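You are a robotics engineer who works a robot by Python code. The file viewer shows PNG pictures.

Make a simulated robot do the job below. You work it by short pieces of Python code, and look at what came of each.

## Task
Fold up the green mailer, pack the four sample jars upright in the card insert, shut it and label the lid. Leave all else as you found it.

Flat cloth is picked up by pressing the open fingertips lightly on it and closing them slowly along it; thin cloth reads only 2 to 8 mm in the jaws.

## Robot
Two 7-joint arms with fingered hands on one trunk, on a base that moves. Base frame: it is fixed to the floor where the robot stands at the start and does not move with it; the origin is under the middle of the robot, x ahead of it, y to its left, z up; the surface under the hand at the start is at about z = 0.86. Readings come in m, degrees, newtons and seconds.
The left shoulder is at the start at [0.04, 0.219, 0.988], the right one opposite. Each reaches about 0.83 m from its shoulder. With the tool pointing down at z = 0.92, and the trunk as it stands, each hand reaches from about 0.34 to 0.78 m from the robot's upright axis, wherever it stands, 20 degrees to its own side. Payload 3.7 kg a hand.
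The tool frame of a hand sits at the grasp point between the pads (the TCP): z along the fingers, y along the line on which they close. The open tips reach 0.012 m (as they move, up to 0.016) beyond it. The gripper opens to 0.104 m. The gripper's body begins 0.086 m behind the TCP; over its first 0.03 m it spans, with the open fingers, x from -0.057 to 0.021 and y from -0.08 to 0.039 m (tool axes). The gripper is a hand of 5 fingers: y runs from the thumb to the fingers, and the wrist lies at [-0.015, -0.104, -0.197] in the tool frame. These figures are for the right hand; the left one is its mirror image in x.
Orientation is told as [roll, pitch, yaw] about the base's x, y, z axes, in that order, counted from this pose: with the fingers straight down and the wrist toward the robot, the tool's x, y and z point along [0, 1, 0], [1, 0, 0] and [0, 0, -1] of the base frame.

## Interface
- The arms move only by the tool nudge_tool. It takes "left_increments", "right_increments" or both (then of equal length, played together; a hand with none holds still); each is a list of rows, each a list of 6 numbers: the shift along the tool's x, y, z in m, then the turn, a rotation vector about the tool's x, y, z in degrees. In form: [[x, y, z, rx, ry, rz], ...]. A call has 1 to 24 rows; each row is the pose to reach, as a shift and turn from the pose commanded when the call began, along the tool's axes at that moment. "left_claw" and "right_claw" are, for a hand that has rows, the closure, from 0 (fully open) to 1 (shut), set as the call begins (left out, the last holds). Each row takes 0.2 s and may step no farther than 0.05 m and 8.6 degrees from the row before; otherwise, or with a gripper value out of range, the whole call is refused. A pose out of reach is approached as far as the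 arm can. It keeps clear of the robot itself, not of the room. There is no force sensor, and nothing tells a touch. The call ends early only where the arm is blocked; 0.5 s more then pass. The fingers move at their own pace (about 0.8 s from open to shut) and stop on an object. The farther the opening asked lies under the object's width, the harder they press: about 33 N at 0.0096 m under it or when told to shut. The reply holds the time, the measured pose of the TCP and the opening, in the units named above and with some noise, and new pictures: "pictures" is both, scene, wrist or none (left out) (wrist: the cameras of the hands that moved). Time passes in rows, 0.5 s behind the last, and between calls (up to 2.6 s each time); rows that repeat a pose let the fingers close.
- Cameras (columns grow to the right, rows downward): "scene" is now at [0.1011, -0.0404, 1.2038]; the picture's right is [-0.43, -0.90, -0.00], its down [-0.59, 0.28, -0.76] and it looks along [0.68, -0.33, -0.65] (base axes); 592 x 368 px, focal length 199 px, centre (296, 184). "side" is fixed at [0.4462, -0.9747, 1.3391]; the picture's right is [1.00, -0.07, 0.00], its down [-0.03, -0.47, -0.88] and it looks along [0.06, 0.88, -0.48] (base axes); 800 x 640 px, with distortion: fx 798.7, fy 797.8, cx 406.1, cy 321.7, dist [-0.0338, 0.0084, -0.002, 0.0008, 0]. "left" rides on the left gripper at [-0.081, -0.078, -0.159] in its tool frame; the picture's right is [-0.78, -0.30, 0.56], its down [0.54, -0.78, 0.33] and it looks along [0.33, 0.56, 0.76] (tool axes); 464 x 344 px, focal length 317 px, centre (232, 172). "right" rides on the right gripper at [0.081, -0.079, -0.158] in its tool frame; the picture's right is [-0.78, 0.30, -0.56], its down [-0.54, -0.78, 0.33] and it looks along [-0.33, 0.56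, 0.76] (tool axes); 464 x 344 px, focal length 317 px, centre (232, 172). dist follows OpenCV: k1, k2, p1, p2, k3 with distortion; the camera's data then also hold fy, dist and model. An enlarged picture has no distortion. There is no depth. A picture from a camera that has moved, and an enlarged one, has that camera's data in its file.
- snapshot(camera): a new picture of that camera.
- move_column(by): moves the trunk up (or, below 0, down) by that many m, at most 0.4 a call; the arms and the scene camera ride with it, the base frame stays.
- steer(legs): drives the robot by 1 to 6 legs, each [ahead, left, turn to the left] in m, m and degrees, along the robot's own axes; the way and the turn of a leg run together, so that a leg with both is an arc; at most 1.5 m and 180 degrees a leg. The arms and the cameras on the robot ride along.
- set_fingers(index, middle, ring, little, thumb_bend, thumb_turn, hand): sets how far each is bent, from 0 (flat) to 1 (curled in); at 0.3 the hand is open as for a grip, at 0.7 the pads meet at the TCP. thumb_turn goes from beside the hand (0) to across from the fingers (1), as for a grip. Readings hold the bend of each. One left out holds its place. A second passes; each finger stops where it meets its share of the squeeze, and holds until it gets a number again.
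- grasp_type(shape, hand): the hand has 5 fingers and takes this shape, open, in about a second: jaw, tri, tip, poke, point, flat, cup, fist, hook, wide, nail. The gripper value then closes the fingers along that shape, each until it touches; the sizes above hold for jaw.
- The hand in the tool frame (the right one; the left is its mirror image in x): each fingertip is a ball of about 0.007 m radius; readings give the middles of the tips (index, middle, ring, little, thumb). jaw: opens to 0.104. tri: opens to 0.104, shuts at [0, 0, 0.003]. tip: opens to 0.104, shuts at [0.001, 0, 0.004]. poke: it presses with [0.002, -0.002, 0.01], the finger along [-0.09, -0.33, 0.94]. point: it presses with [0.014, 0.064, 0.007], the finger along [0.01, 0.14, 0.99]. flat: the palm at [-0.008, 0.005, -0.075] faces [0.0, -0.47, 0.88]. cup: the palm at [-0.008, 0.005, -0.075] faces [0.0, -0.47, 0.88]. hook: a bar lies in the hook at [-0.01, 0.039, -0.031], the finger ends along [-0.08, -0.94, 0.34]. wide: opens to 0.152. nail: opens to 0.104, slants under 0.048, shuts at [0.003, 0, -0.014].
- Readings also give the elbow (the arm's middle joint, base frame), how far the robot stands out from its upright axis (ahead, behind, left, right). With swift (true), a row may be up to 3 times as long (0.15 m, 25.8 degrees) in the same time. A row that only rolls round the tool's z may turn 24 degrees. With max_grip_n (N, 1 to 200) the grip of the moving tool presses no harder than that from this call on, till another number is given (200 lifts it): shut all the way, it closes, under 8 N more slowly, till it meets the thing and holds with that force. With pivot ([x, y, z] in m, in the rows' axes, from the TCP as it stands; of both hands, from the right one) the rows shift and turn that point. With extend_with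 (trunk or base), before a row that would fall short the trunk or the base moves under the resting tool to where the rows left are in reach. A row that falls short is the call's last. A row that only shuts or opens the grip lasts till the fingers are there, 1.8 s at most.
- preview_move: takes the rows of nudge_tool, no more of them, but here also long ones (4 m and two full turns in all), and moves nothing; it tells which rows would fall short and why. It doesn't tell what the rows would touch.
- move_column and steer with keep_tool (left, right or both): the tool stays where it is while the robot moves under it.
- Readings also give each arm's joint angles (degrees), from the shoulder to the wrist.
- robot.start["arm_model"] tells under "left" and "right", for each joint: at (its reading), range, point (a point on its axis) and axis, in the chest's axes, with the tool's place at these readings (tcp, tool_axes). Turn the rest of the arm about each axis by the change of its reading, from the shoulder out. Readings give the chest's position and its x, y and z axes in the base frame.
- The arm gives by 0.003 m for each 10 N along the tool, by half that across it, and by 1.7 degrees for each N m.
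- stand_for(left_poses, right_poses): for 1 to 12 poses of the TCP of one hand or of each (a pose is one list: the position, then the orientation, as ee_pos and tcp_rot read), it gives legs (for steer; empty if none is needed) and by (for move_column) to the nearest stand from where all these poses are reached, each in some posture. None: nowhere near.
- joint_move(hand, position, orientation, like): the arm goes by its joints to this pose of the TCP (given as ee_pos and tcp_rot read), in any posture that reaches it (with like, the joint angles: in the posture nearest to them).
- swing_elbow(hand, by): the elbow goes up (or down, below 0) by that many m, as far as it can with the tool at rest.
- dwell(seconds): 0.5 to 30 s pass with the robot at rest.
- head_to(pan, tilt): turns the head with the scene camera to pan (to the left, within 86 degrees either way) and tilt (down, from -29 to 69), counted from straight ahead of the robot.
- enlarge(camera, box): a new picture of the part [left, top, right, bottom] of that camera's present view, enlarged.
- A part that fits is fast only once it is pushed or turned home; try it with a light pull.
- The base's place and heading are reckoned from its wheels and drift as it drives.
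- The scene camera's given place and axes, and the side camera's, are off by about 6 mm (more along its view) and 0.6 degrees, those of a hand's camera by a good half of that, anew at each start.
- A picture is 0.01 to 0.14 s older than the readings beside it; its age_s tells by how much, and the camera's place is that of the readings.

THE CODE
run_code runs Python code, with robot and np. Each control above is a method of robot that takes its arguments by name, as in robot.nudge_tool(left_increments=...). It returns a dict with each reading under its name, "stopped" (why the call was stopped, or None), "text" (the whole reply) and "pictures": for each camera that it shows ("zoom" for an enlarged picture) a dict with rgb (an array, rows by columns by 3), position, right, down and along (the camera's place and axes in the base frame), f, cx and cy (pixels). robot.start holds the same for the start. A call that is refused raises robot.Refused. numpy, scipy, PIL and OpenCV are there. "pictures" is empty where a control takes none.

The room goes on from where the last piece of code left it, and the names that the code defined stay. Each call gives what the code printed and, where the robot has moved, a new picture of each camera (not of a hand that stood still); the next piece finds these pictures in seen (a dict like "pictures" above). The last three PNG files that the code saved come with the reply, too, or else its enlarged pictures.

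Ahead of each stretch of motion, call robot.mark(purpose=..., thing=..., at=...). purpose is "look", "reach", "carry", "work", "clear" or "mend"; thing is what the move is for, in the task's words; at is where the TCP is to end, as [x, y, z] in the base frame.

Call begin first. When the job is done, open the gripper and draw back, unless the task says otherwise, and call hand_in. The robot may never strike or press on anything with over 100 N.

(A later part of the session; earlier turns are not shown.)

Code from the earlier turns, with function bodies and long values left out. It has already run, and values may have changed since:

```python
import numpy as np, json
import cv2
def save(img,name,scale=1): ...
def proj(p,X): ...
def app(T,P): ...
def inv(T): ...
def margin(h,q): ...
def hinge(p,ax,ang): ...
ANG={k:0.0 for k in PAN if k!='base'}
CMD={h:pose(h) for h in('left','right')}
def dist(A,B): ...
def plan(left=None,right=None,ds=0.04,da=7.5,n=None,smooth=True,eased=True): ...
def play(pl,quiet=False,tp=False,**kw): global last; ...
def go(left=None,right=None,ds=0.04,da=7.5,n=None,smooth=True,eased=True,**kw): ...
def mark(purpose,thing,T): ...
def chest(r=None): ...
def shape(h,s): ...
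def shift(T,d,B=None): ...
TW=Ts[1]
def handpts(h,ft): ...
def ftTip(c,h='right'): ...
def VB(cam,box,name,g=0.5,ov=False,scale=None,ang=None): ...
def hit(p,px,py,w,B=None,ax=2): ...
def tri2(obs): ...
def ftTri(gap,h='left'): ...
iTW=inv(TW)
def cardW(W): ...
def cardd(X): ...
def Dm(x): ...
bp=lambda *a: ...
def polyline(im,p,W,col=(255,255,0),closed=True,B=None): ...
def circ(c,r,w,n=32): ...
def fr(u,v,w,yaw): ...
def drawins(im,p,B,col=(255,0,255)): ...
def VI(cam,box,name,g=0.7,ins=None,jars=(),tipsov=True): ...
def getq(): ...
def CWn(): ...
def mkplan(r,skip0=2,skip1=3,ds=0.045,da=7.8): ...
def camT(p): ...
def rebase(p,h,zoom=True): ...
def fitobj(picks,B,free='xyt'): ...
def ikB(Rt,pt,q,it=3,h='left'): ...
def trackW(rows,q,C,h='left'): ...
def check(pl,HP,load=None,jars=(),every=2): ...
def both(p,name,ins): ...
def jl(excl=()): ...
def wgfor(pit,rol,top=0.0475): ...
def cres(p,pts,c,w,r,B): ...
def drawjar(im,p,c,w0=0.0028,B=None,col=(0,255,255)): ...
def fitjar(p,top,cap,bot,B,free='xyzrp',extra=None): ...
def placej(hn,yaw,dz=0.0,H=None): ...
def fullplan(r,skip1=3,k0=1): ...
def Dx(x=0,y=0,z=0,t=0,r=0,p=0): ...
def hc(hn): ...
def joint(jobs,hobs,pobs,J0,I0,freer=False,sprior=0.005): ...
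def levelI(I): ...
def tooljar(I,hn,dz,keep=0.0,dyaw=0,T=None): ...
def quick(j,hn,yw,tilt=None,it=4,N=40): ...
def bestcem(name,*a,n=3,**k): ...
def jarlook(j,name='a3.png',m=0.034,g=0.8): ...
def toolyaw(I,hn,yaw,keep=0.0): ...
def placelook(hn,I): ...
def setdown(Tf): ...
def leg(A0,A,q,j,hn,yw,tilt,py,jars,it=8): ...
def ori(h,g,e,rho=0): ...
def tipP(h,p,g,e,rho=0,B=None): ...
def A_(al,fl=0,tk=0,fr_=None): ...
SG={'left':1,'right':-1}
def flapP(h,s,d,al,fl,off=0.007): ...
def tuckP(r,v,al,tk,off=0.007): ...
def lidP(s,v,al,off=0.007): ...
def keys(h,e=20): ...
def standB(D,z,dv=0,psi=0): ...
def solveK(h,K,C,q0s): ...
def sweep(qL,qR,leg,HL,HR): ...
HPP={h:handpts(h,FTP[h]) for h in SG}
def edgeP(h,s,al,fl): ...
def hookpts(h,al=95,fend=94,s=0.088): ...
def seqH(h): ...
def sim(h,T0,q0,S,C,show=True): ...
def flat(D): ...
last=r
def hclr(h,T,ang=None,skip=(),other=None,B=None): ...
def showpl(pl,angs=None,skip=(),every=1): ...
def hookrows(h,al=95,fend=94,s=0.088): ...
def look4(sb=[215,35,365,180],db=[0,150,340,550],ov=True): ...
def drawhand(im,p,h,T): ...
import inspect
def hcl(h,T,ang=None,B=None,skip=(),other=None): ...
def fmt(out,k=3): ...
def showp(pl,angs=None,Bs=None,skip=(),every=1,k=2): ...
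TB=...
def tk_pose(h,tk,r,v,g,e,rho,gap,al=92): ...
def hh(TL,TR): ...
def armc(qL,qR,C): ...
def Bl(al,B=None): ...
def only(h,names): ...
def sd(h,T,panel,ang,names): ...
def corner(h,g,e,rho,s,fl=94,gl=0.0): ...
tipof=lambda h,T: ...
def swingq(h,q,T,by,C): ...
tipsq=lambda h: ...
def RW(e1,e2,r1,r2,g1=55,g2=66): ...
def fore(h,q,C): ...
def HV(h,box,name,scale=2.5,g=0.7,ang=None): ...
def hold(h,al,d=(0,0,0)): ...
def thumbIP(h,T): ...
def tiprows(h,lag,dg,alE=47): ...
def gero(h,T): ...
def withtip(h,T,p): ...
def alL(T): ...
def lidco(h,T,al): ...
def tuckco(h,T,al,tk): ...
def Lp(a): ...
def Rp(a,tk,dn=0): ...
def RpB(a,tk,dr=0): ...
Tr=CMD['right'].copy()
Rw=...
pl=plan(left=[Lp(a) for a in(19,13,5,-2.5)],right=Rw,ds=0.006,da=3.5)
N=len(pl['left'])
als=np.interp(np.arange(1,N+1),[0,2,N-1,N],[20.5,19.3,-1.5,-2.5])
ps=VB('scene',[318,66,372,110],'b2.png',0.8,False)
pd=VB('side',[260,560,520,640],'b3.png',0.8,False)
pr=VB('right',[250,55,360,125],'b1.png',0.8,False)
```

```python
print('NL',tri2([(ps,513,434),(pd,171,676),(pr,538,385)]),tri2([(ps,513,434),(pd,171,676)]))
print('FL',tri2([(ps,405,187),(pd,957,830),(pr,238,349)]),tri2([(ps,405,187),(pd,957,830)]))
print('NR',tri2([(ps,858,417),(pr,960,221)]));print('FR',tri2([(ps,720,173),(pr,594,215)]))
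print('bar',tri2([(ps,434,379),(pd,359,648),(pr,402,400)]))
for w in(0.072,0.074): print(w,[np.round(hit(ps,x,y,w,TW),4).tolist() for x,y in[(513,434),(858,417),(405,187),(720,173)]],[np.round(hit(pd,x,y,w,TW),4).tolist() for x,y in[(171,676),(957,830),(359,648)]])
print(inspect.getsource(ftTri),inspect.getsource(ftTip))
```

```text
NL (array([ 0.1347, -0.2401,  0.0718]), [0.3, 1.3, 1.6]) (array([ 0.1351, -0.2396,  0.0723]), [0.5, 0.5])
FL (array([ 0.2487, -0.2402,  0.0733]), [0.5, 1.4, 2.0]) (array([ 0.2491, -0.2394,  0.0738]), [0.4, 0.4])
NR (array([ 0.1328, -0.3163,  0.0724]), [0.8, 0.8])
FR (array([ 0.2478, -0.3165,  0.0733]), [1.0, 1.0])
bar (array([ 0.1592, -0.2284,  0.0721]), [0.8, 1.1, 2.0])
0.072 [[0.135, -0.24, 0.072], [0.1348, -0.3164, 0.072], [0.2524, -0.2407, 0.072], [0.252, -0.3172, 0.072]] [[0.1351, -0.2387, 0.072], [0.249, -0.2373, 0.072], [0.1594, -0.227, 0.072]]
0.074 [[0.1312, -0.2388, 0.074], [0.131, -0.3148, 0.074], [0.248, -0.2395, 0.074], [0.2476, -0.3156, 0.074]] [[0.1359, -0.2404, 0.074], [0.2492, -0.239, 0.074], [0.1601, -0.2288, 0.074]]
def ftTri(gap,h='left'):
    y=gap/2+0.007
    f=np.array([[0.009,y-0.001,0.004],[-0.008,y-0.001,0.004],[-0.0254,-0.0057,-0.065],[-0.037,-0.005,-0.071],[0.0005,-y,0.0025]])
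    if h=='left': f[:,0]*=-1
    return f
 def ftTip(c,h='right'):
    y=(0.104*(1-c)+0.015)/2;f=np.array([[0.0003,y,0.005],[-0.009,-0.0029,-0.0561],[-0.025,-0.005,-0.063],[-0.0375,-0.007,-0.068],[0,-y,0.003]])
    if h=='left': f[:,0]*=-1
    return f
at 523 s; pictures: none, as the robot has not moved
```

```python
LL,LWd=0.114,0.076
TLb=TW@fr(0.192,-0.278,0.0725,0) if False else TW.copy();TLb=shift(TW,[0.192,-0.278,0.0725],TW)
HPt={g:handpts('right',ftTri(g,'right')) for g in(0.0,0.03,0.104)}
def rcl(T,gap,ang=None,skip=(),other=None):
    sv=HPP['right'];HPP['right']=handpts('right',ftTri(gap,'right'))
    try: return hcl('right',T,ang,None,skip,other)
    finally: HPP['right']=sv
def pinch(B,e,x=0.016,g=0):
    R=ori('right',g,e,90);T=np.eye(4);T[:3,:3]=R;T[:3,3]=np.array([-LL/2+x,0,0])-R@np.array([0,0,0.0033]);return B@T
TG=pinch(TLb,30);print(np.round(app(iTW@TG,ftTri(0.002,'right')),4)[[0,1,4]]);print(fmt(rcl(TG,0.03,None),5))
WL=0.0685
def onlid(inc,uc=0.008,vc=-0.02,dz=0):
    B=np.eye(4);B[:3,3]=[uc,vc,WL+dz];return TB@hinge([uc+LL/2,vc,WL+dz],(0,1,0),inc)@B
for inc,e in[(11,30),(13,30),(11,20),(11,15),(13,15)]:
    TP=pinch(onlid(inc),e);print(inc,e,np.round((inv(TB)@TP)[:3,3],4),fmt(rcl(TP,0.0),3),'|',fmt(rcl(TP,0.008),3))
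qs={h:np.array(last[h+'_joint angles']) for h in SG};C=chest()
def RT(p,g,e,rho,B=None):
    T=np.eye(4);T[:3,:3]=ori('right',g,e,rho);T[:3,3]=p;return (TW if B is None else B)@T
S=[('a',RT([-0.16,-0.10,0.11],25,28,50)),('b',RT([-0.08,-0.225,0.115],10,30,75)),('c',RT([0.02,-0.272,0.09],2,30,88)),('pre',shift(TG,[-0.04,0,0],TW)),('g',TG),('lift',shift(TG,[-0.03,0,0.04],TW)),('pl',pinch(onlid(11),30)),('pl2',pinch(onlid(11),19))]
o=sim('right',CMD['right'],qs['right'],S,C)
for (n,T),x in zip(S,o): print(n,fmt(rcl(T,0.03),3),fore('right',x[1],C),'minJ6 %.0f'%x[4])
```

```text
[[ 0.1551 -0.269   0.0782]
 [ 0.1551 -0.286   0.0782]
 [ 0.1463 -0.2775  0.066 ]]
label:thumb3+7 disp:index3+12 swR:cam+24 stR:cam+25 lfR:cam+35
11 30 [-0.0337 -0.02    0.0894] lid:thumb3+6 tuck:thumb3+17 fw:thumb2+24 | lid:thumb3+3 tuck:thumb2+11 fw:thumb2+17
13 30 [-0.0329 -0.02    0.0928] lid:thumb3+10 tuck:thumb3+21 fw:thumb2+28 | lid:thumb3+7 tuck:thumb3+16 fw:thumb2+21
11 20 [-0.034  -0.02    0.0889] lid:thumb3+6 tuck:thumb2+13 fw:thumb2+18 | lid:thumb3+2 tuck:thumb2+6 fw:thumb2+11
11 15 [-0.0342 -0.02    0.0886] lid:thumb3+5 tuck:thumb2+11 fw:thumb1+14 | lid:thumb3+2 tuck:thumb2+4 fw:thumb2+8
13 15 [-0.0334 -0.02    0.0921] lid:thumb3+9 tuck:thumb2+15 fw:thumb1+18 | lid:thumb3+5 tuck:thumb2+8 fw:thumb2+12
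r a [ 36  33 -59 131 -32 -72 101] mg 13 e 0 elb [-0.47 -0.4   0.02]
r b [ 43  50 -56 118 -28 -51  97] mg 14 e 0 elb [-0.49 -0.47  0.09]
r c [ 50  43 -58  91 -36 -35  97] mg 30 e 0 elb [-0.45 -0.45  0.09]
r pre [ 56  28 -54  62 -52 -21 106] mg 51 e 0 elb [-0.4  -0.38  0.09]
r g [ 61  18 -49  44 -76 -14 125] mg 41 e 0 elb [-0.36 -0.34  0.1 ]
r lift [ 62  28 -56  62 -40 -21  97] mg 44 e 0 elb [-0.38 -0.38  0.11]
r pl [ 57  18 -70 104 -22 -77  74] mg 38 e 0 elb [-0.38 -0.33  0.08]
r pl2 [ 53  19 -73 102 -38 -73  83] mg 40 e 0 elb [-0.39 -0.33  0.06]
a fw:middle3+59 stR:middle3+69 swR:middle3+69 forearm table +217 card +497 minJ6 72
b swR:thumb3+67 stR:thumb3+68 fw:thumb3+73 forearm table +152 card +558 minJ6 51
c table:thumb3+65 fw:cam+72 swR:cam+73 forearm table +69 card +563 minJ6 35
pre label:index3+13 swR:cam+26 stR:cam+27 forearm table +40 card +550 minJ6 21
g label:thumb3+7 disp:index3+12 swR:cam+24 forearm table +41 card +547 minJ6 14
lift label:thumb3+24 disp:thumb3+52 stR:cam+52 forearm table +79 card +551 minJ6 15
pl lid:thumb3-5 tuck:thumb3+1 fw:thumb2+5 forearm table +143 card +385 minJ6 26
pl2 lid:thumb3-7 tuck:thumb2-4 fw:thumb2-1 forearm table +117 card +376 minJ6 73
at 523 s; pictures: none, as the robot has not moved
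```

```python
def plate(h,T,B,skip=()):
    Pp,R_,N_=HPP[h];L=app(inv(B)@T,Pp);d=np.linalg.norm(np.maximum(0,abs(L)-[LL/2,LWd/2,0]),axis=1)-R_;d=np.where(np.isin(N_,list(skip)),9,d);return d.min(),N_[d.argmin()]
res=[];TP=pinch(onlid(11),30);svR=HPP['right'];HPP['right']=HPt[0.0]
for g in(50,65,80,95):
  for e in(58,66,74):
    for rho in(0,25,50,75):
      T=tipP('left',[0.053,-0.012,WL+0.003],g,e,rho)
      c=hcl('left',T,None,None,['index3','index2'],('right',TP));c['lab']=plate('left',T,onlid(11),['index3','index2']);m=min(x[0] for x in c.values())
      if m<0.003: continue
      o=sim('left',CMD['left'],qs['left'],[('a',T)],C,False)
      res.append((round(dist(CMD['left'],T)[1]),g,e,rho,'mg',round(o[0][2]),'J6',round(o[0][1][5]),round(o[0][4]),np.round(o[0][1]).astype(int),fmt(c,3)))
HPP['right']=svR
for r in sorted(res,key=lambda r:r[0])[:20]: print(*r)
```

```text
23 80 74 50 mg 44 J6 -60 59 [ 68  21 -51  67  71 -60  -3] lab:thumb3+5 lid:thumb2+12 lfL:little2+24
24 95 74 50 mg 37 J6 -67 63 [ 74  14 -47  45  85 -67 -34] lab:thumb3+9 lid:thumb2+12 bw:ring1+19
26 65 74 75 mg 43 J6 -59 59 [ 68  20 -49  63  76 -59 -21] lab:thumb3+4 lid:thumb2+9 lfL:ring2+25
27 95 74 25 mg 44 J6 -64 58 [ 70  21 -53  69  66 -64  13] lab:thumb2+5 lid:ring1+14 lfL:little2+28
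30 80 74 75 mg 33 J6 -69 63 [ 76  11 -44  35  89 -69 -53] lab:thumb3+8 lid:thumb2+9 bw:ring1+17
38 80 74 25 mg 43 J6 -68 55 [ 68  20 -55  80  49 -68  39] lab:thumb2+3 lid:ring1+14 HAND:thumb1+16
40 95 74 75 mg 6 J6 -77 64 [ 78   9 -44  27  94 -77 -69] lid:thumb2+9 lab:thumb3+11 bw:middle1+16
44 95 66 0 mg 42 J6 -70 55 [ 69  19 -54  78  52 -70  51] lab:middle1+8 lid:ring1+11 HAND:thumb1+12
47 95 74 0 mg 40 J6 -75 55 [ 72  17 -56  76  48 -75  50] HAND:thumb1+7 lab:thumb2+10 lid:ring1+19
at 523 s; pictures: none, as the robot has not moved
```

```python
TG=pinch(TLb,29.5);TPRE=shift(TG,[-0.032,0,0],TW)
print(fmt(rcl(CMD['right'],0.104),3))
Rw=[RT([-0.165,-0.10,0.105],25,28,50),RT([-0.085,-0.225,0.112],10,30,75),RT([0.02,-0.272,0.088],2,29.5,88),TPRE]
Lw=[shift(CMD['left'],[0,0,0.012]),tipP('left',[0.004,0.076,0.084],92,58,42),tipP('left',[0.012,0.068,0.087],89,67,43)]
pl=plan(left=Lw,right=Rw,ds=0.03,da=6);N=len(pl['right']);print(N)
Q={h:trackW(pl[h],qs[h],C,h) for h in SG}
for i in range(0,N,2): print(i,np.round((iTW@pl['right'][i])[:3,3],3),round(margin('right',Q['right'][i]).min()),round(Q['right'][i][5]),fmt(rcl(pl['right'][i],0.104 if i<2 else 0.03),2),'|',fmt(hcl('left',pl['left'][i],None,None,['index3']),2))
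ok=all(min(x[0] for x in rcl(T,0.104 if i<3 else 0.03).values())>0.004 for i,T in enumerate(pl['right']));print(ok)
if ok:
    mark('reach','label',TPRE);r=robot.grasp_type(shape='tri',hand='right');last=r
    play(pl,tp=True,right_claw=0.71)
    p4=HV('right',[130,60,400,260],'a3.png');ps=VB('scene',[310,66,390,126],'b2.png',0.8,False);p2=VB('side',[30,280,390,640],'a2.png',0.6,False)
```

```text
fw:middle3+33 tuck:middle3+48 lid:middle3+49
18
0 [-0.176 -0.023  0.074] 20 -77 fw:middle3+37 tuck:middle3+50 | stL:thumb3+7 swL:thumb3+7
2 [-0.171 -0.066  0.096] 14 -76 fw:middle3+58 tuck:middle3+71 | stL:thumb3+15 swL:thumb3+15
4 [-0.162 -0.112  0.106] 12 -71 fw:middle3+58 swR:middle3+64 | stL:thumb3+17 swL:thumb2+17
6 [-0.136 -0.165  0.11 ] 15 -63 fw:thumb3+43 swR:thumb3+47 | stL:thumb2+17 swL:thumb2+17
8 [-0.098 -0.213  0.112] 22 -54 swR:thumb3+56 stR:thumb3+57 | stL:thumb2+17 swL:thumb2+18
10 [-0.054 -0.245  0.107] 33 -46 table:thumb3+82 swR:thumb3+84 | stL:thumb2+18 swL:thumb2+19
12 [-0.    -0.268  0.092] 47 -37 table:thumb3+67 fw:cam+89 | stL:thumb2+19 swL:thumb2+20
14 [ 0.055 -0.275  0.082] 60 -30 swR:cam+44 fw:cam+45 | stL:thumb2+21 swL:thumb2+22
16 [ 0.106 -0.278  0.075] 51 -22 label:middle3+16 swR:cam+27 | stL:thumb2+22 swL:thumb2+23
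True
t=528.2 stop=None chest z 1.101
 left [-0.0246  0.1162  0.0681] rpy [-17.2 -15.5 -39.6] err(mm,deg) [ 0.2 -0.2  1.6] [ 0.  -0.1  0. ] gap 0.0000 point q [ 60.  35. -41.  78.  84. -63.  -9.] elb [-0.35  0.38  0.12]
    bend [0.29, 1.0, 1.0, 1.0, 0.98, 0.87] tips(tool) [[-0.0138, 0.0639, -0.0001], [0.01, -0.0076, -0.057], [0.0248, -0.0101, -0.0631], [0.0367, -0.0098, -0.0673], [-0.0178, 0.0308, -0.0273]]
    tips(box) [[0.0136, 0.0675, 0.0892], [-0.024, 0.15, 0.1157], [-0.0159, 0.164, 0.1164], [-0.0078, 0.1737, 0.117], [-0.0138, 0.0957, 0.1065]]
 right [ 0.1474 -0.2223  0.0757] rpy [  0.5 -60.5   3.1] err(mm,deg) [-0.7  3.   1.6] [0.2 0.  0.2] gap 0.0315 tri q [ 57.  26. -54.  61. -53. -21. 107.] elb [-0.35 -0.35  0.09]
    bend [0.59, 0.59, 0.95, 0.96, 0.58, 1.0] tips(tool) [[0.0094, 0.0217, 0.0042], [-0.0094, 0.0221, 0.0037], [-0.0249, -0.0071, -0.0544], [-0.0355, -0.0084, -0.0607], [-0.0002, -0.023, 0.0036]]
    tips(box) [[0.1612, -0.2121, 0.0926], [0.1621, -0.2309, 0.0931], [0.0982, -0.2504, 0.0962], [0.0927, -0.2613, 0.0981], [0.1392, -0.2229, 0.0539]]
at 528 s; pictures: scene, right, left, side, a3.png, b2.png, a2.png
```

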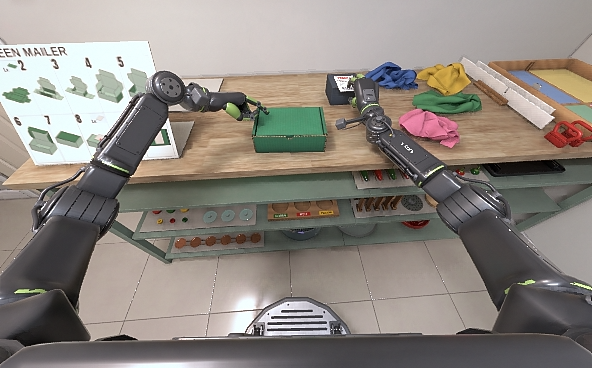

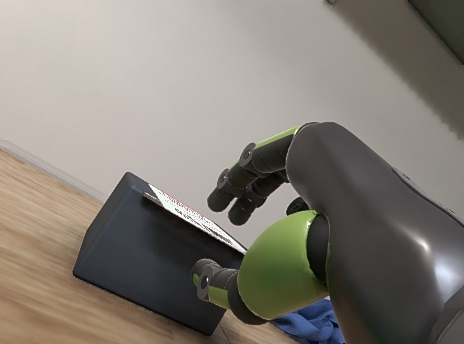

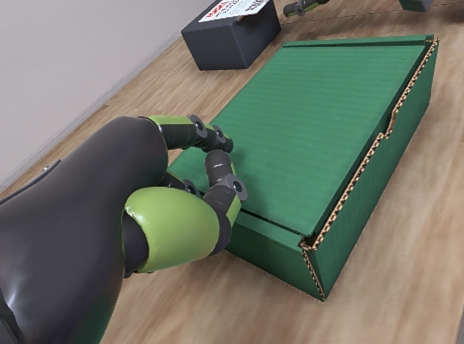

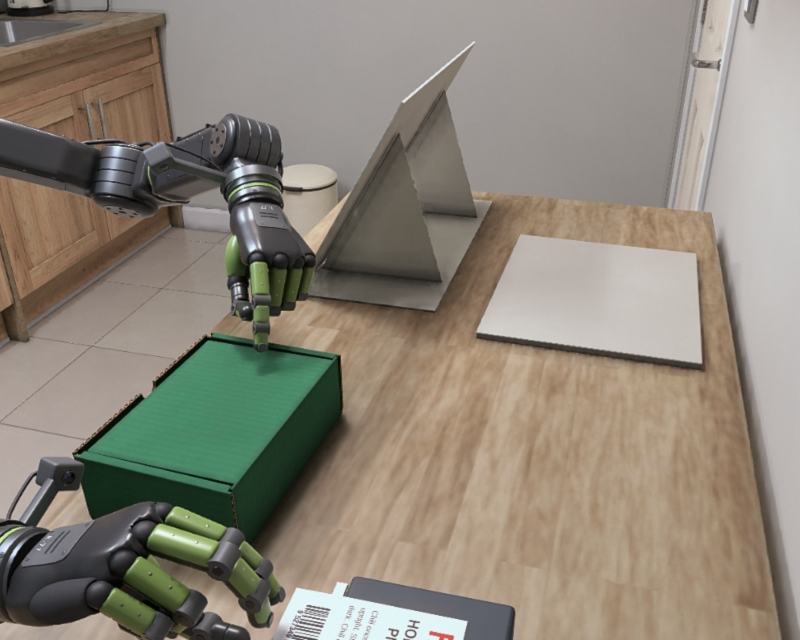

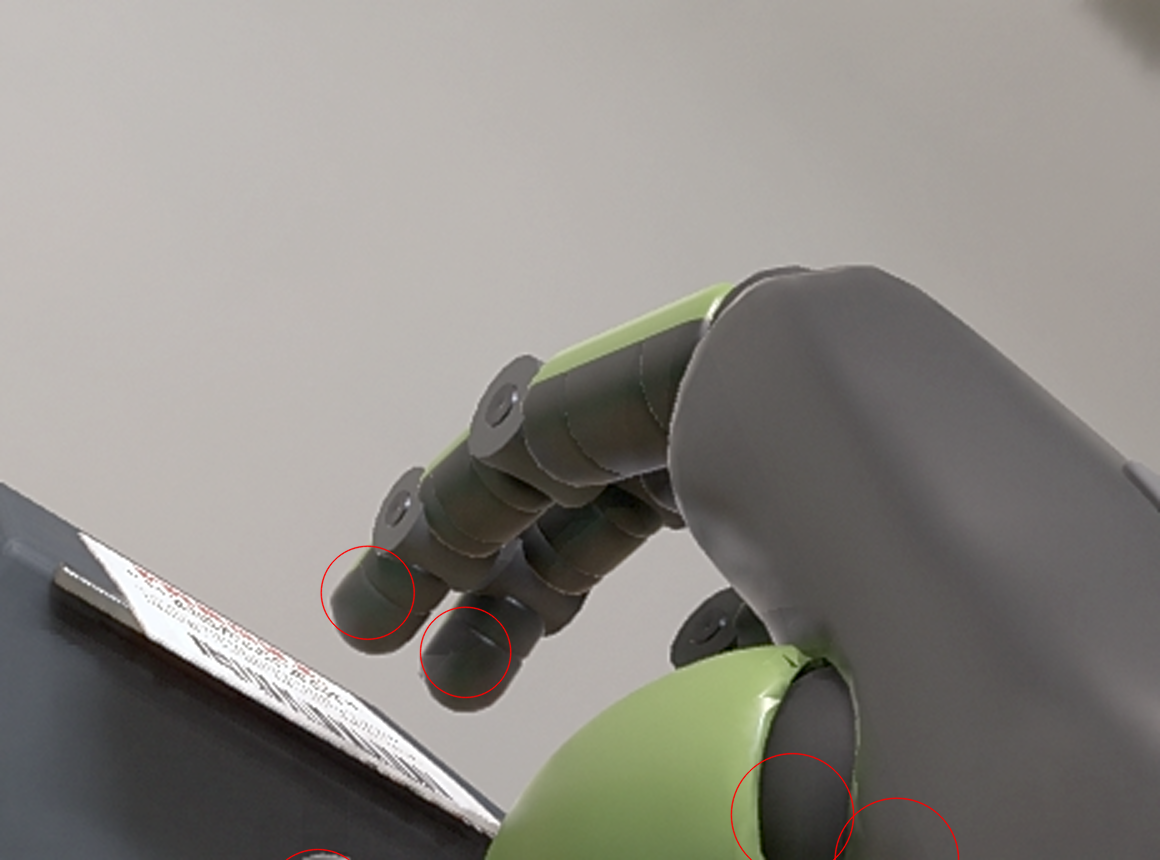

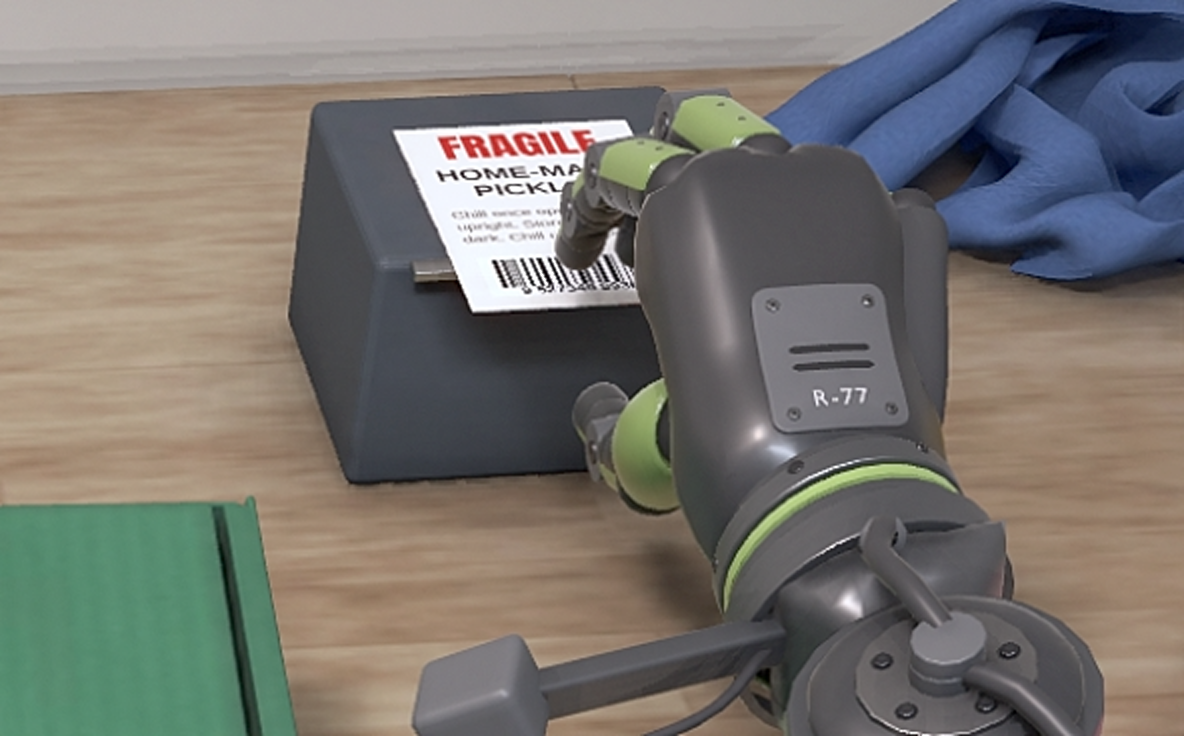

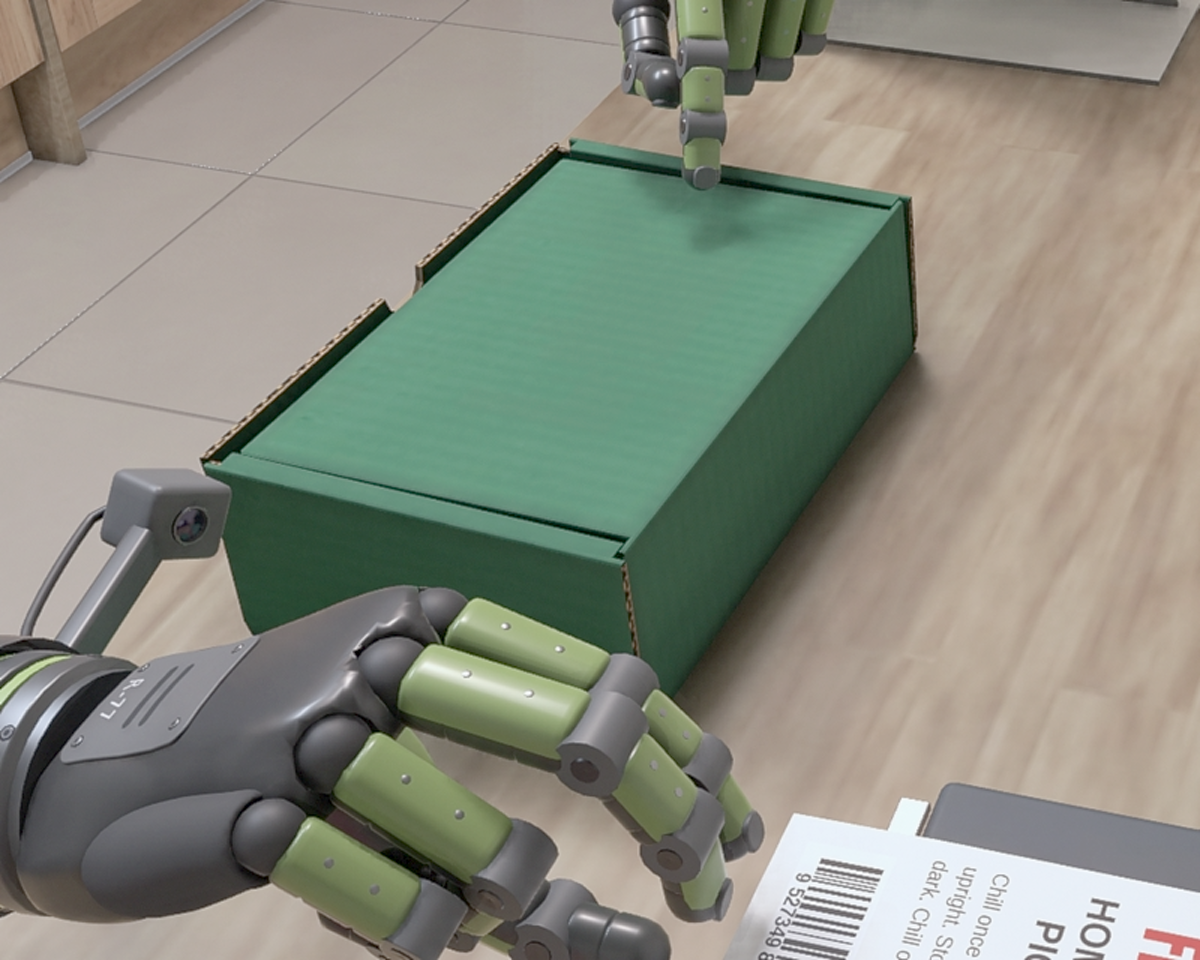

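```python
cor=np.array([[-LL/2,LWd/2,0],[-LL/2,-LWd/2,0],[LL/2,-LWd/2,0],[LL/2,LWd/2,0]])
def drawlab(p,B,name,extra=None):
    im=cv2.resize(p['rgb'],None,fx=p['scale'],fy=p['scale'],interpolation=cv2.INTER_CUBIC).copy()
    uv=np.array([proj(p,X)[0]*p['scale'] for X in app(B,cor)]);cv2.polylines(im,[np.round(uv).astype(np.int32)],True,(255,255,0),1,cv2.LINE_AA)
    if extra is not None:
        for X in extra:
            d=(X-p['position'])@p['along'];cv2.circle(im,tuple(np.round(proj(p,X)[0]*p['scale']).astype(int)),int(0.007/d*p['f']*p['scale']),(255,0,0),1,cv2.LINE_AA)
    save(im,name);return np.round(uv)
p4=HV('right',[120,150,320,310],'a3.png');ft=np.array(last['right_fingertips'])[[0,1,4]]
print(drawlab(p4,TLb,'a3.png',app(CMD['right'],ft)))
pd=VB('side',[200,540,400,640],'b3.png',0.8,False);print(drawlab(pd,TLb,'b3.png',app(CMD['right'],ft)));print(drawlab(ps,TLb,'b2.png',app(CMD['right'],ft)))
```

```text
[[276. 283.]
 [764. 576.]
 [521. 375.]
 [183. 168.]]
[[ 577.  597.]
 [ 286. 1189.]
 [1443. 1466.]
 [1598.  808.]]
[[473. 311.]
 [725. 298.]
 [624. 123.]
 [393. 134.]]
at 528 s; pictures: a3.png, b3.png, b2.png
```

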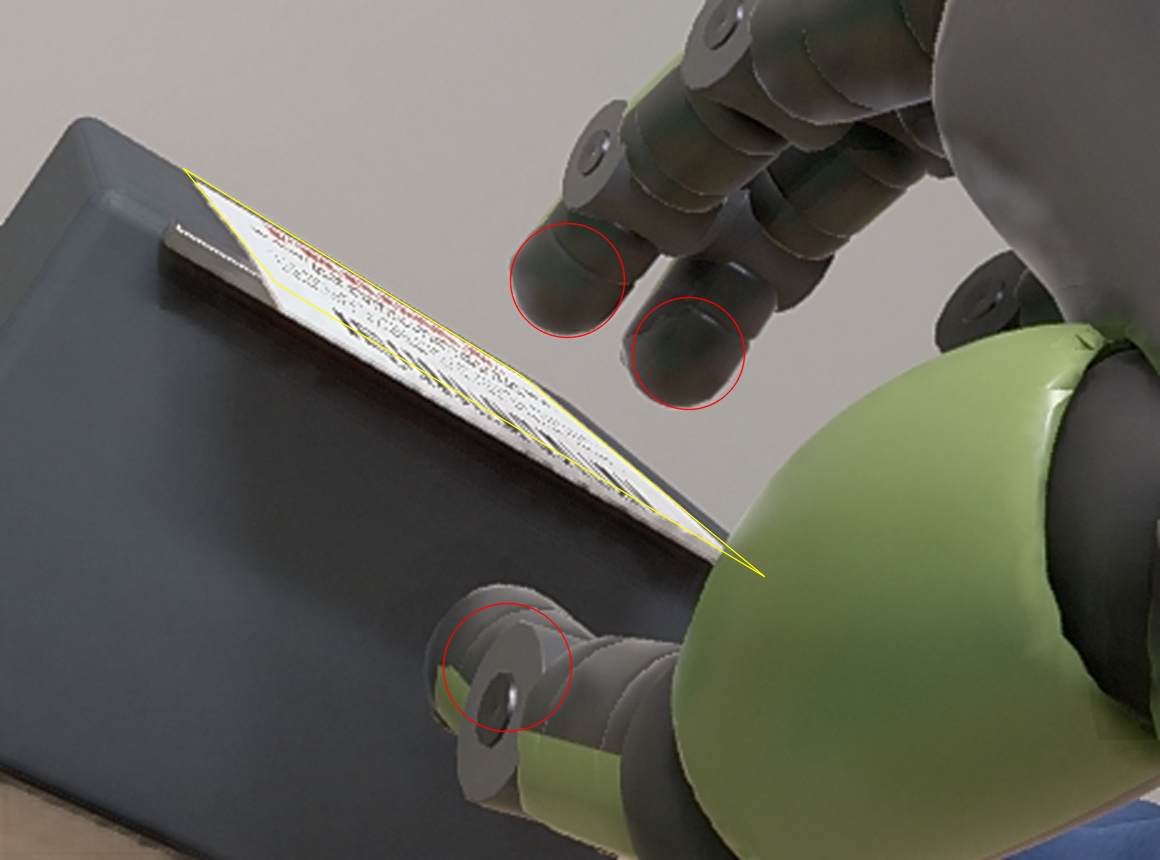

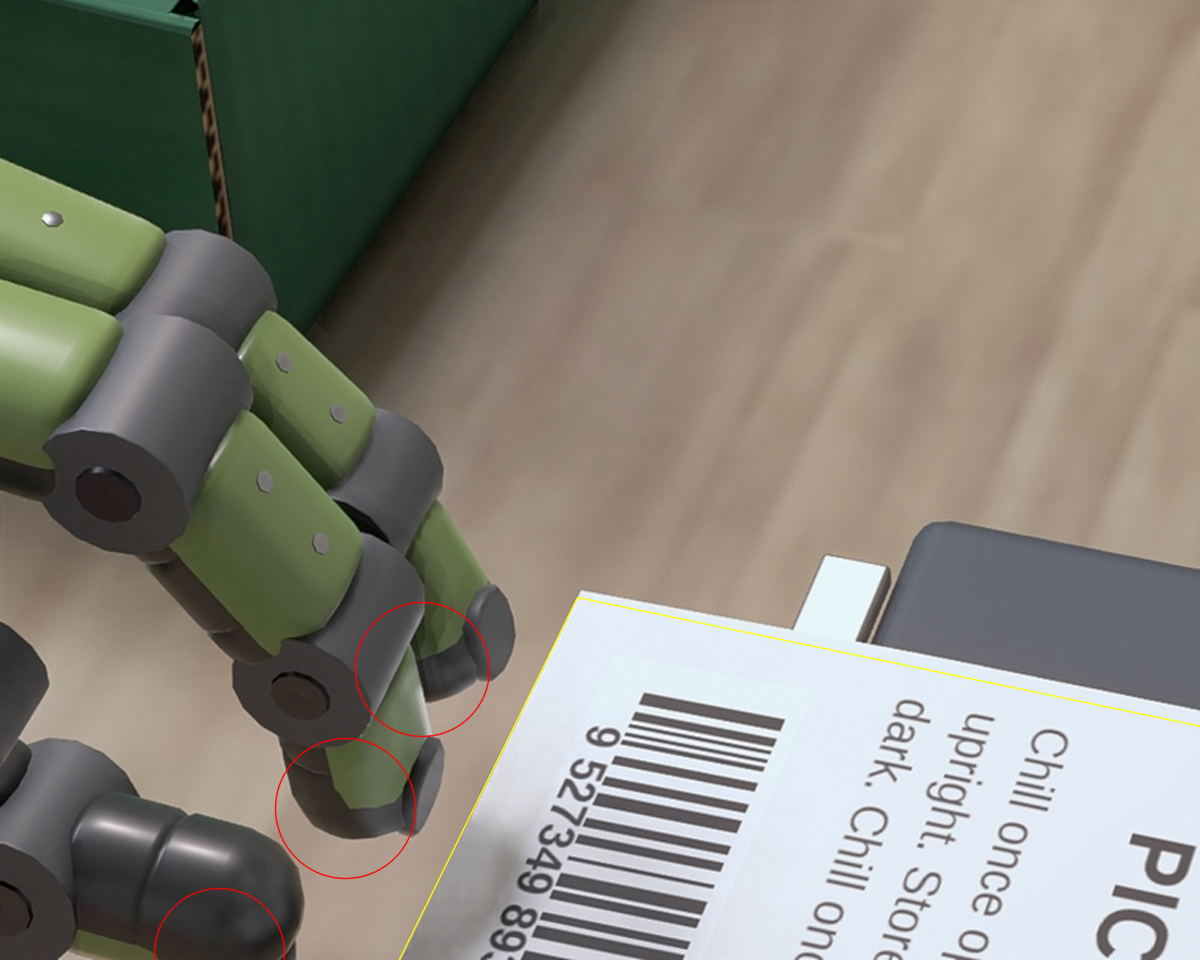

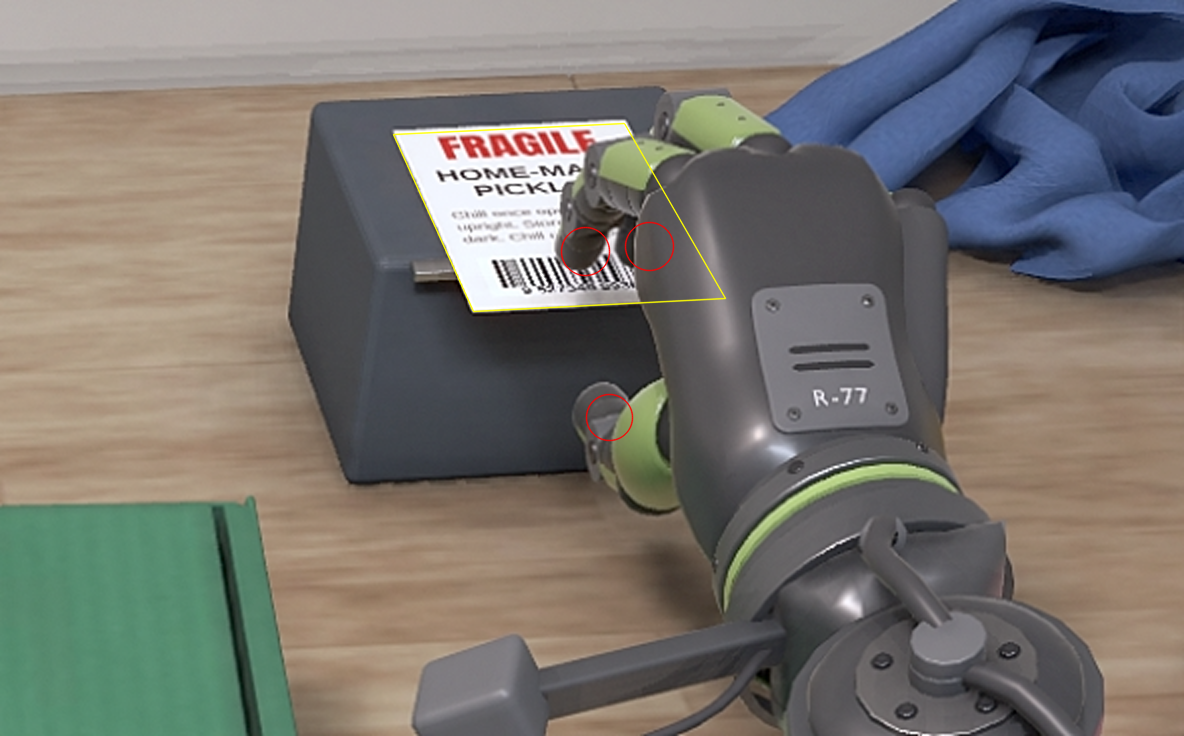

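```python
RO=np.array([0,-0.002,-0.0018])
TG2=shift(TG,RO,TW)
mark('reach','label',TG2)
go(right=[shift(TG2,[-0.014,0,0],TW),TG2],ds=0.009,right_claw=0.8,quiet=True)
r=play({'right':[TG2]*3},tp=True,right_claw=1.0,max_grip_n=8)
p4=HV('right',[120,130,320,290],'a3.png');ft=np.array(last['right_fingertips'])[[0,1,4]];drawlab(p4,shift(TLb,RO,TW),'a3.png',app(CMD['right'],ft))
pd=VB('side',[200,520,500,640],'b3.png',0.8,False);drawlab(pd,TLb,'b3.png');ps=VB('scene',[310,60,390,120],'b2.png',0.8,False);drawlab(ps,TLb,'b2.png')
```

```text
t=532.4 stop=None chest z 1.101
 left [-0.0246  0.1165  0.068 ] rpy [-17.3 -15.6 -39.6] err(mm,deg) [0.2 0.1 1.5] [-0.1 -0.1  0. ] gap 0.0000 point q [ 60.  35. -41.  78.  84. -63. -10.] elb [-0.35  0.38  0.12]
    bend [0.29, 1.0, 1.0, 1.0, 0.98, 0.87] tips(tool) [[-0.0138, 0.0639, -0.0001], [0.01, -0.0076, -0.057], [0.0248, -0.0101, -0.0631], [0.0367, -0.0098, -0.0673], [-0.0178, 0.0308, -0.0273]]
    tips(box) [[0.0136, 0.0679, 0.0892], [-0.024, 0.1504, 0.1155], [-0.016, 0.1645, 0.1162], [-0.0078, 0.1741, 0.1167], [-0.0139, 0.0961, 0.1065]]
 right [ 0.1788 -0.2202  0.0764] rpy [  0.4 -60.8   3. ] err(mm,deg) [-1.4  5.2  4.1] [ 0.2 -0.3  0. ] gap 0.0002 tri q [ 60.  19. -50.  46. -74. -15. 124.] elb [-0.33 -0.31  0.1 ]
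    bend [0.7, 0.7, 1.0, 1.0, 0.71, 1.0] tips(tool) [[0.0093, 0.0073, 0.0041], [-0.0096, 0.007, 0.005], [-0.0253, -0.0066, -0.0629], [-0.0352, -0.0077, -0.0679], [0.0007, -0.0057, 0.0015]]
    tips(box) [[0.1854, -0.2106, 0.0808], [0.1871, -0.2294, 0.08], [0.1223, -0.249, 0.1012], [0.1179, -0.2591, 0.1027], [0.1773, -0.2196, 0.0707]]
at 532 s; pictures: scene, right, side, a3.png, b3.png, b2.png
```

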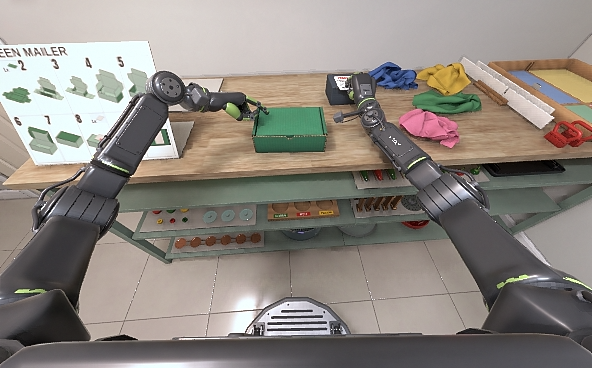

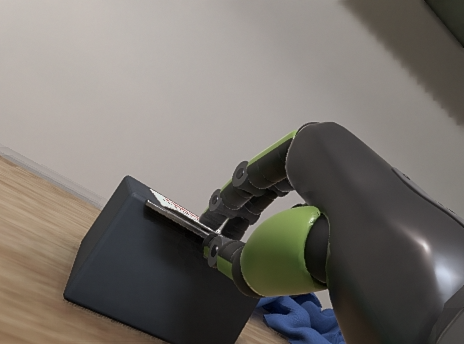

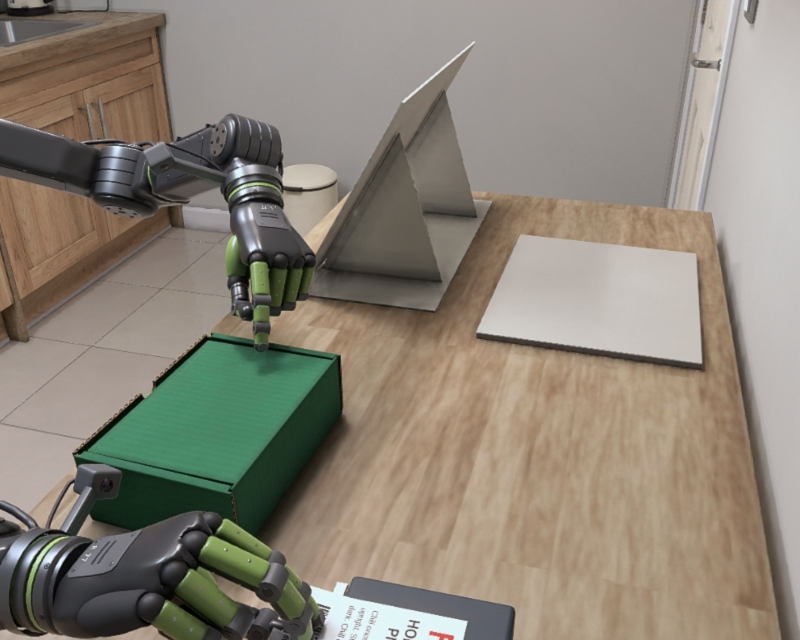

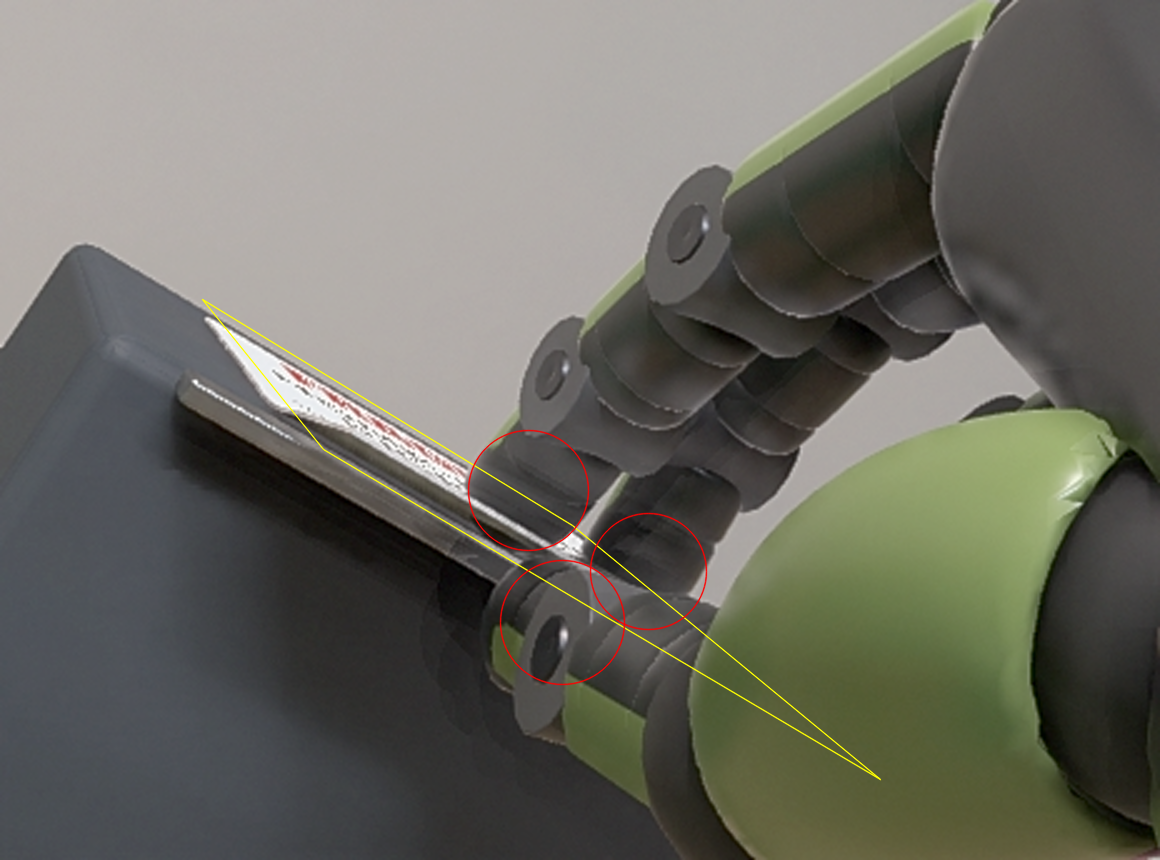

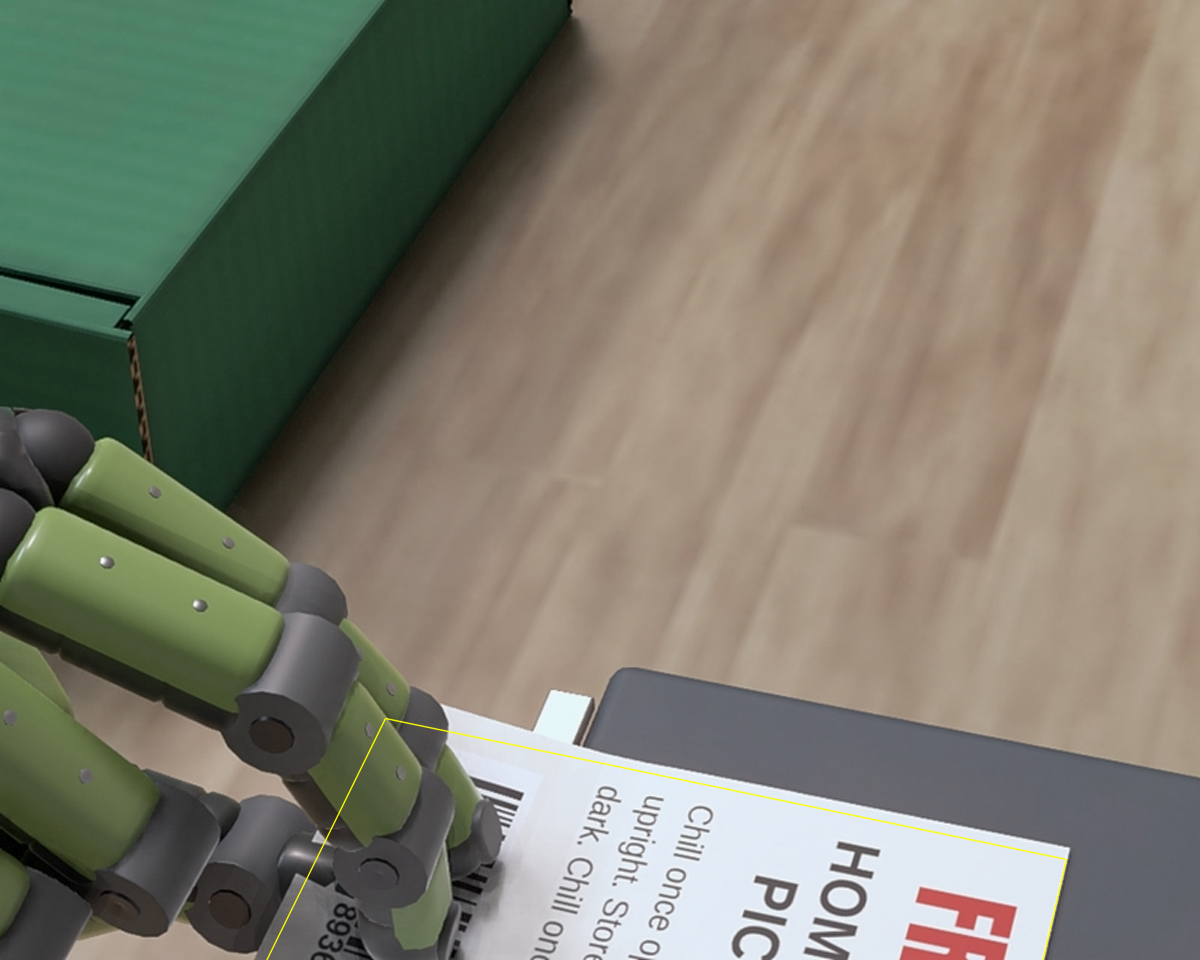

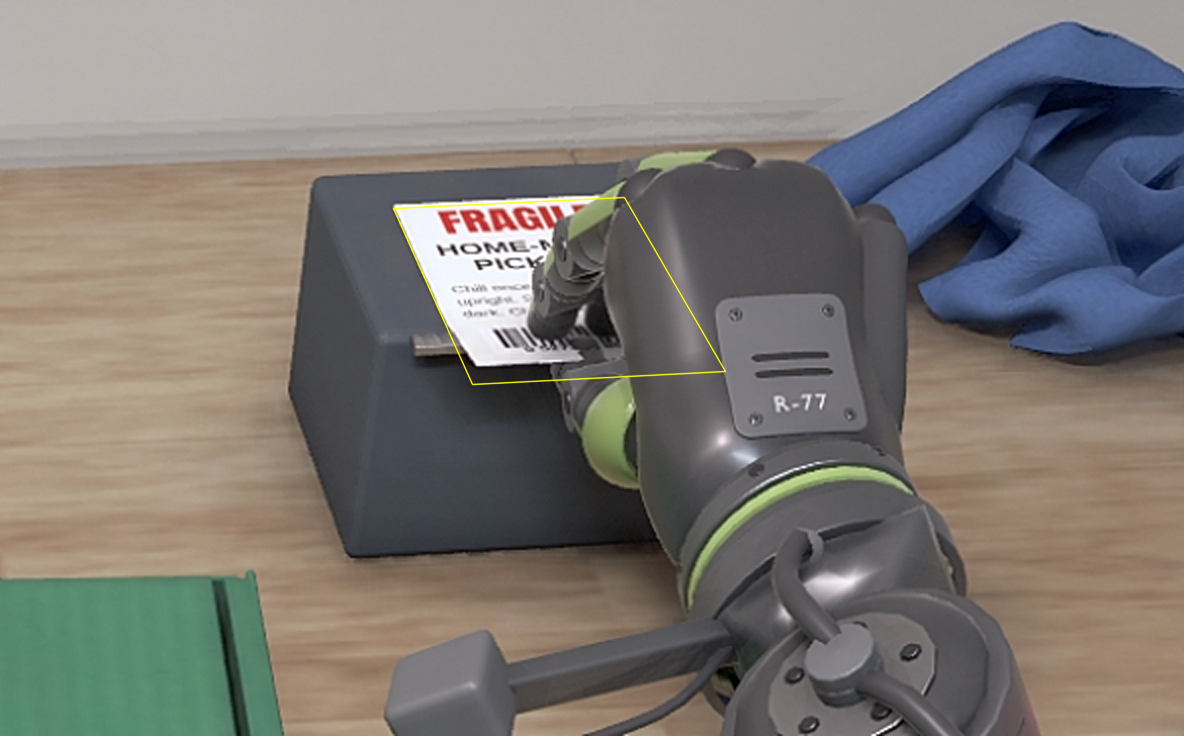

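```python
Tl=[shift(TG2,[-0.003,0,0.012],TW),shift(TG2,[-0.012,0,0.032],TW),shift(TG2,[-0.03,0.003,0.06],TW)]
mark('carry','label',Tl[-1])
go(right=Tl,ds=0.009,tp=True)
p4=HV('right',[60,100,360,344],'a3.png');ps=VB('scene',[305,45,395,115],'b2.png',0.8,False);pd=VB('side',[150,440,540,640],'b3.png',0.8,False)
```

```text
t=535.1 stop=None chest z 1.101
 left [-0.0244  0.1161  0.0681] rpy [-17.3 -15.5 -39.6] err(mm,deg) [ 0.3 -0.3  1.6] [-0.1 -0.   0. ] gap 0.0000 point q [ 60.  35. -41.  78.  84. -63. -10.] elb [-0.35  0.38  0.12]
    bend [0.29, 1.0, 1.0, 1.0, 0.98, 0.87] tips(tool) [[-0.0138, 0.0639, -0.0001], [0.01, -0.0076, -0.057], [0.0248, -0.0101, -0.0631], [0.0367, -0.0098, -0.0673], [-0.0178, 0.0308, -0.0273]]
    tips(box) [[0.0138, 0.0675, 0.0892], [-0.0238, 0.15, 0.1156], [-0.0157, 0.164, 0.1163], [-0.0076, 0.1737, 0.1169], [-0.0137, 0.0957, 0.1065]]
 right [ 0.1479 -0.2212  0.1327] rpy [  0.3 -60.5   3. ] err(mm,deg) [-2.2  3.   0.4] [ 0.1  0.  -0.1] gap 0.0017 tri q [ 64.  30. -59.  66. -34. -24.  94.] elb [-0.34 -0.37  0.12]
    bend [0.7, 0.71, 1.0, 1.0, 0.69, 1.0] tips(tool) [[0.0101, 0.0048, 0.0048], [-0.0097, 0.0062, 0.0031], [-0.0254, -0.0035, -0.0655], [-0.037, -0.0044, -0.0707], [0.0007, -0.0057, 0.0015]]
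    tips(box) [[0.1539, -0.2107, 0.1345], [0.1542, -0.2305, 0.1365], [0.0907, -0.2499, 0.1618], [0.0864, -0.2618, 0.1636], [0.1464, -0.2205, 0.127]]
at 535 s; pictures: scene, right, side, a3.png, b2.png, b3.png
```

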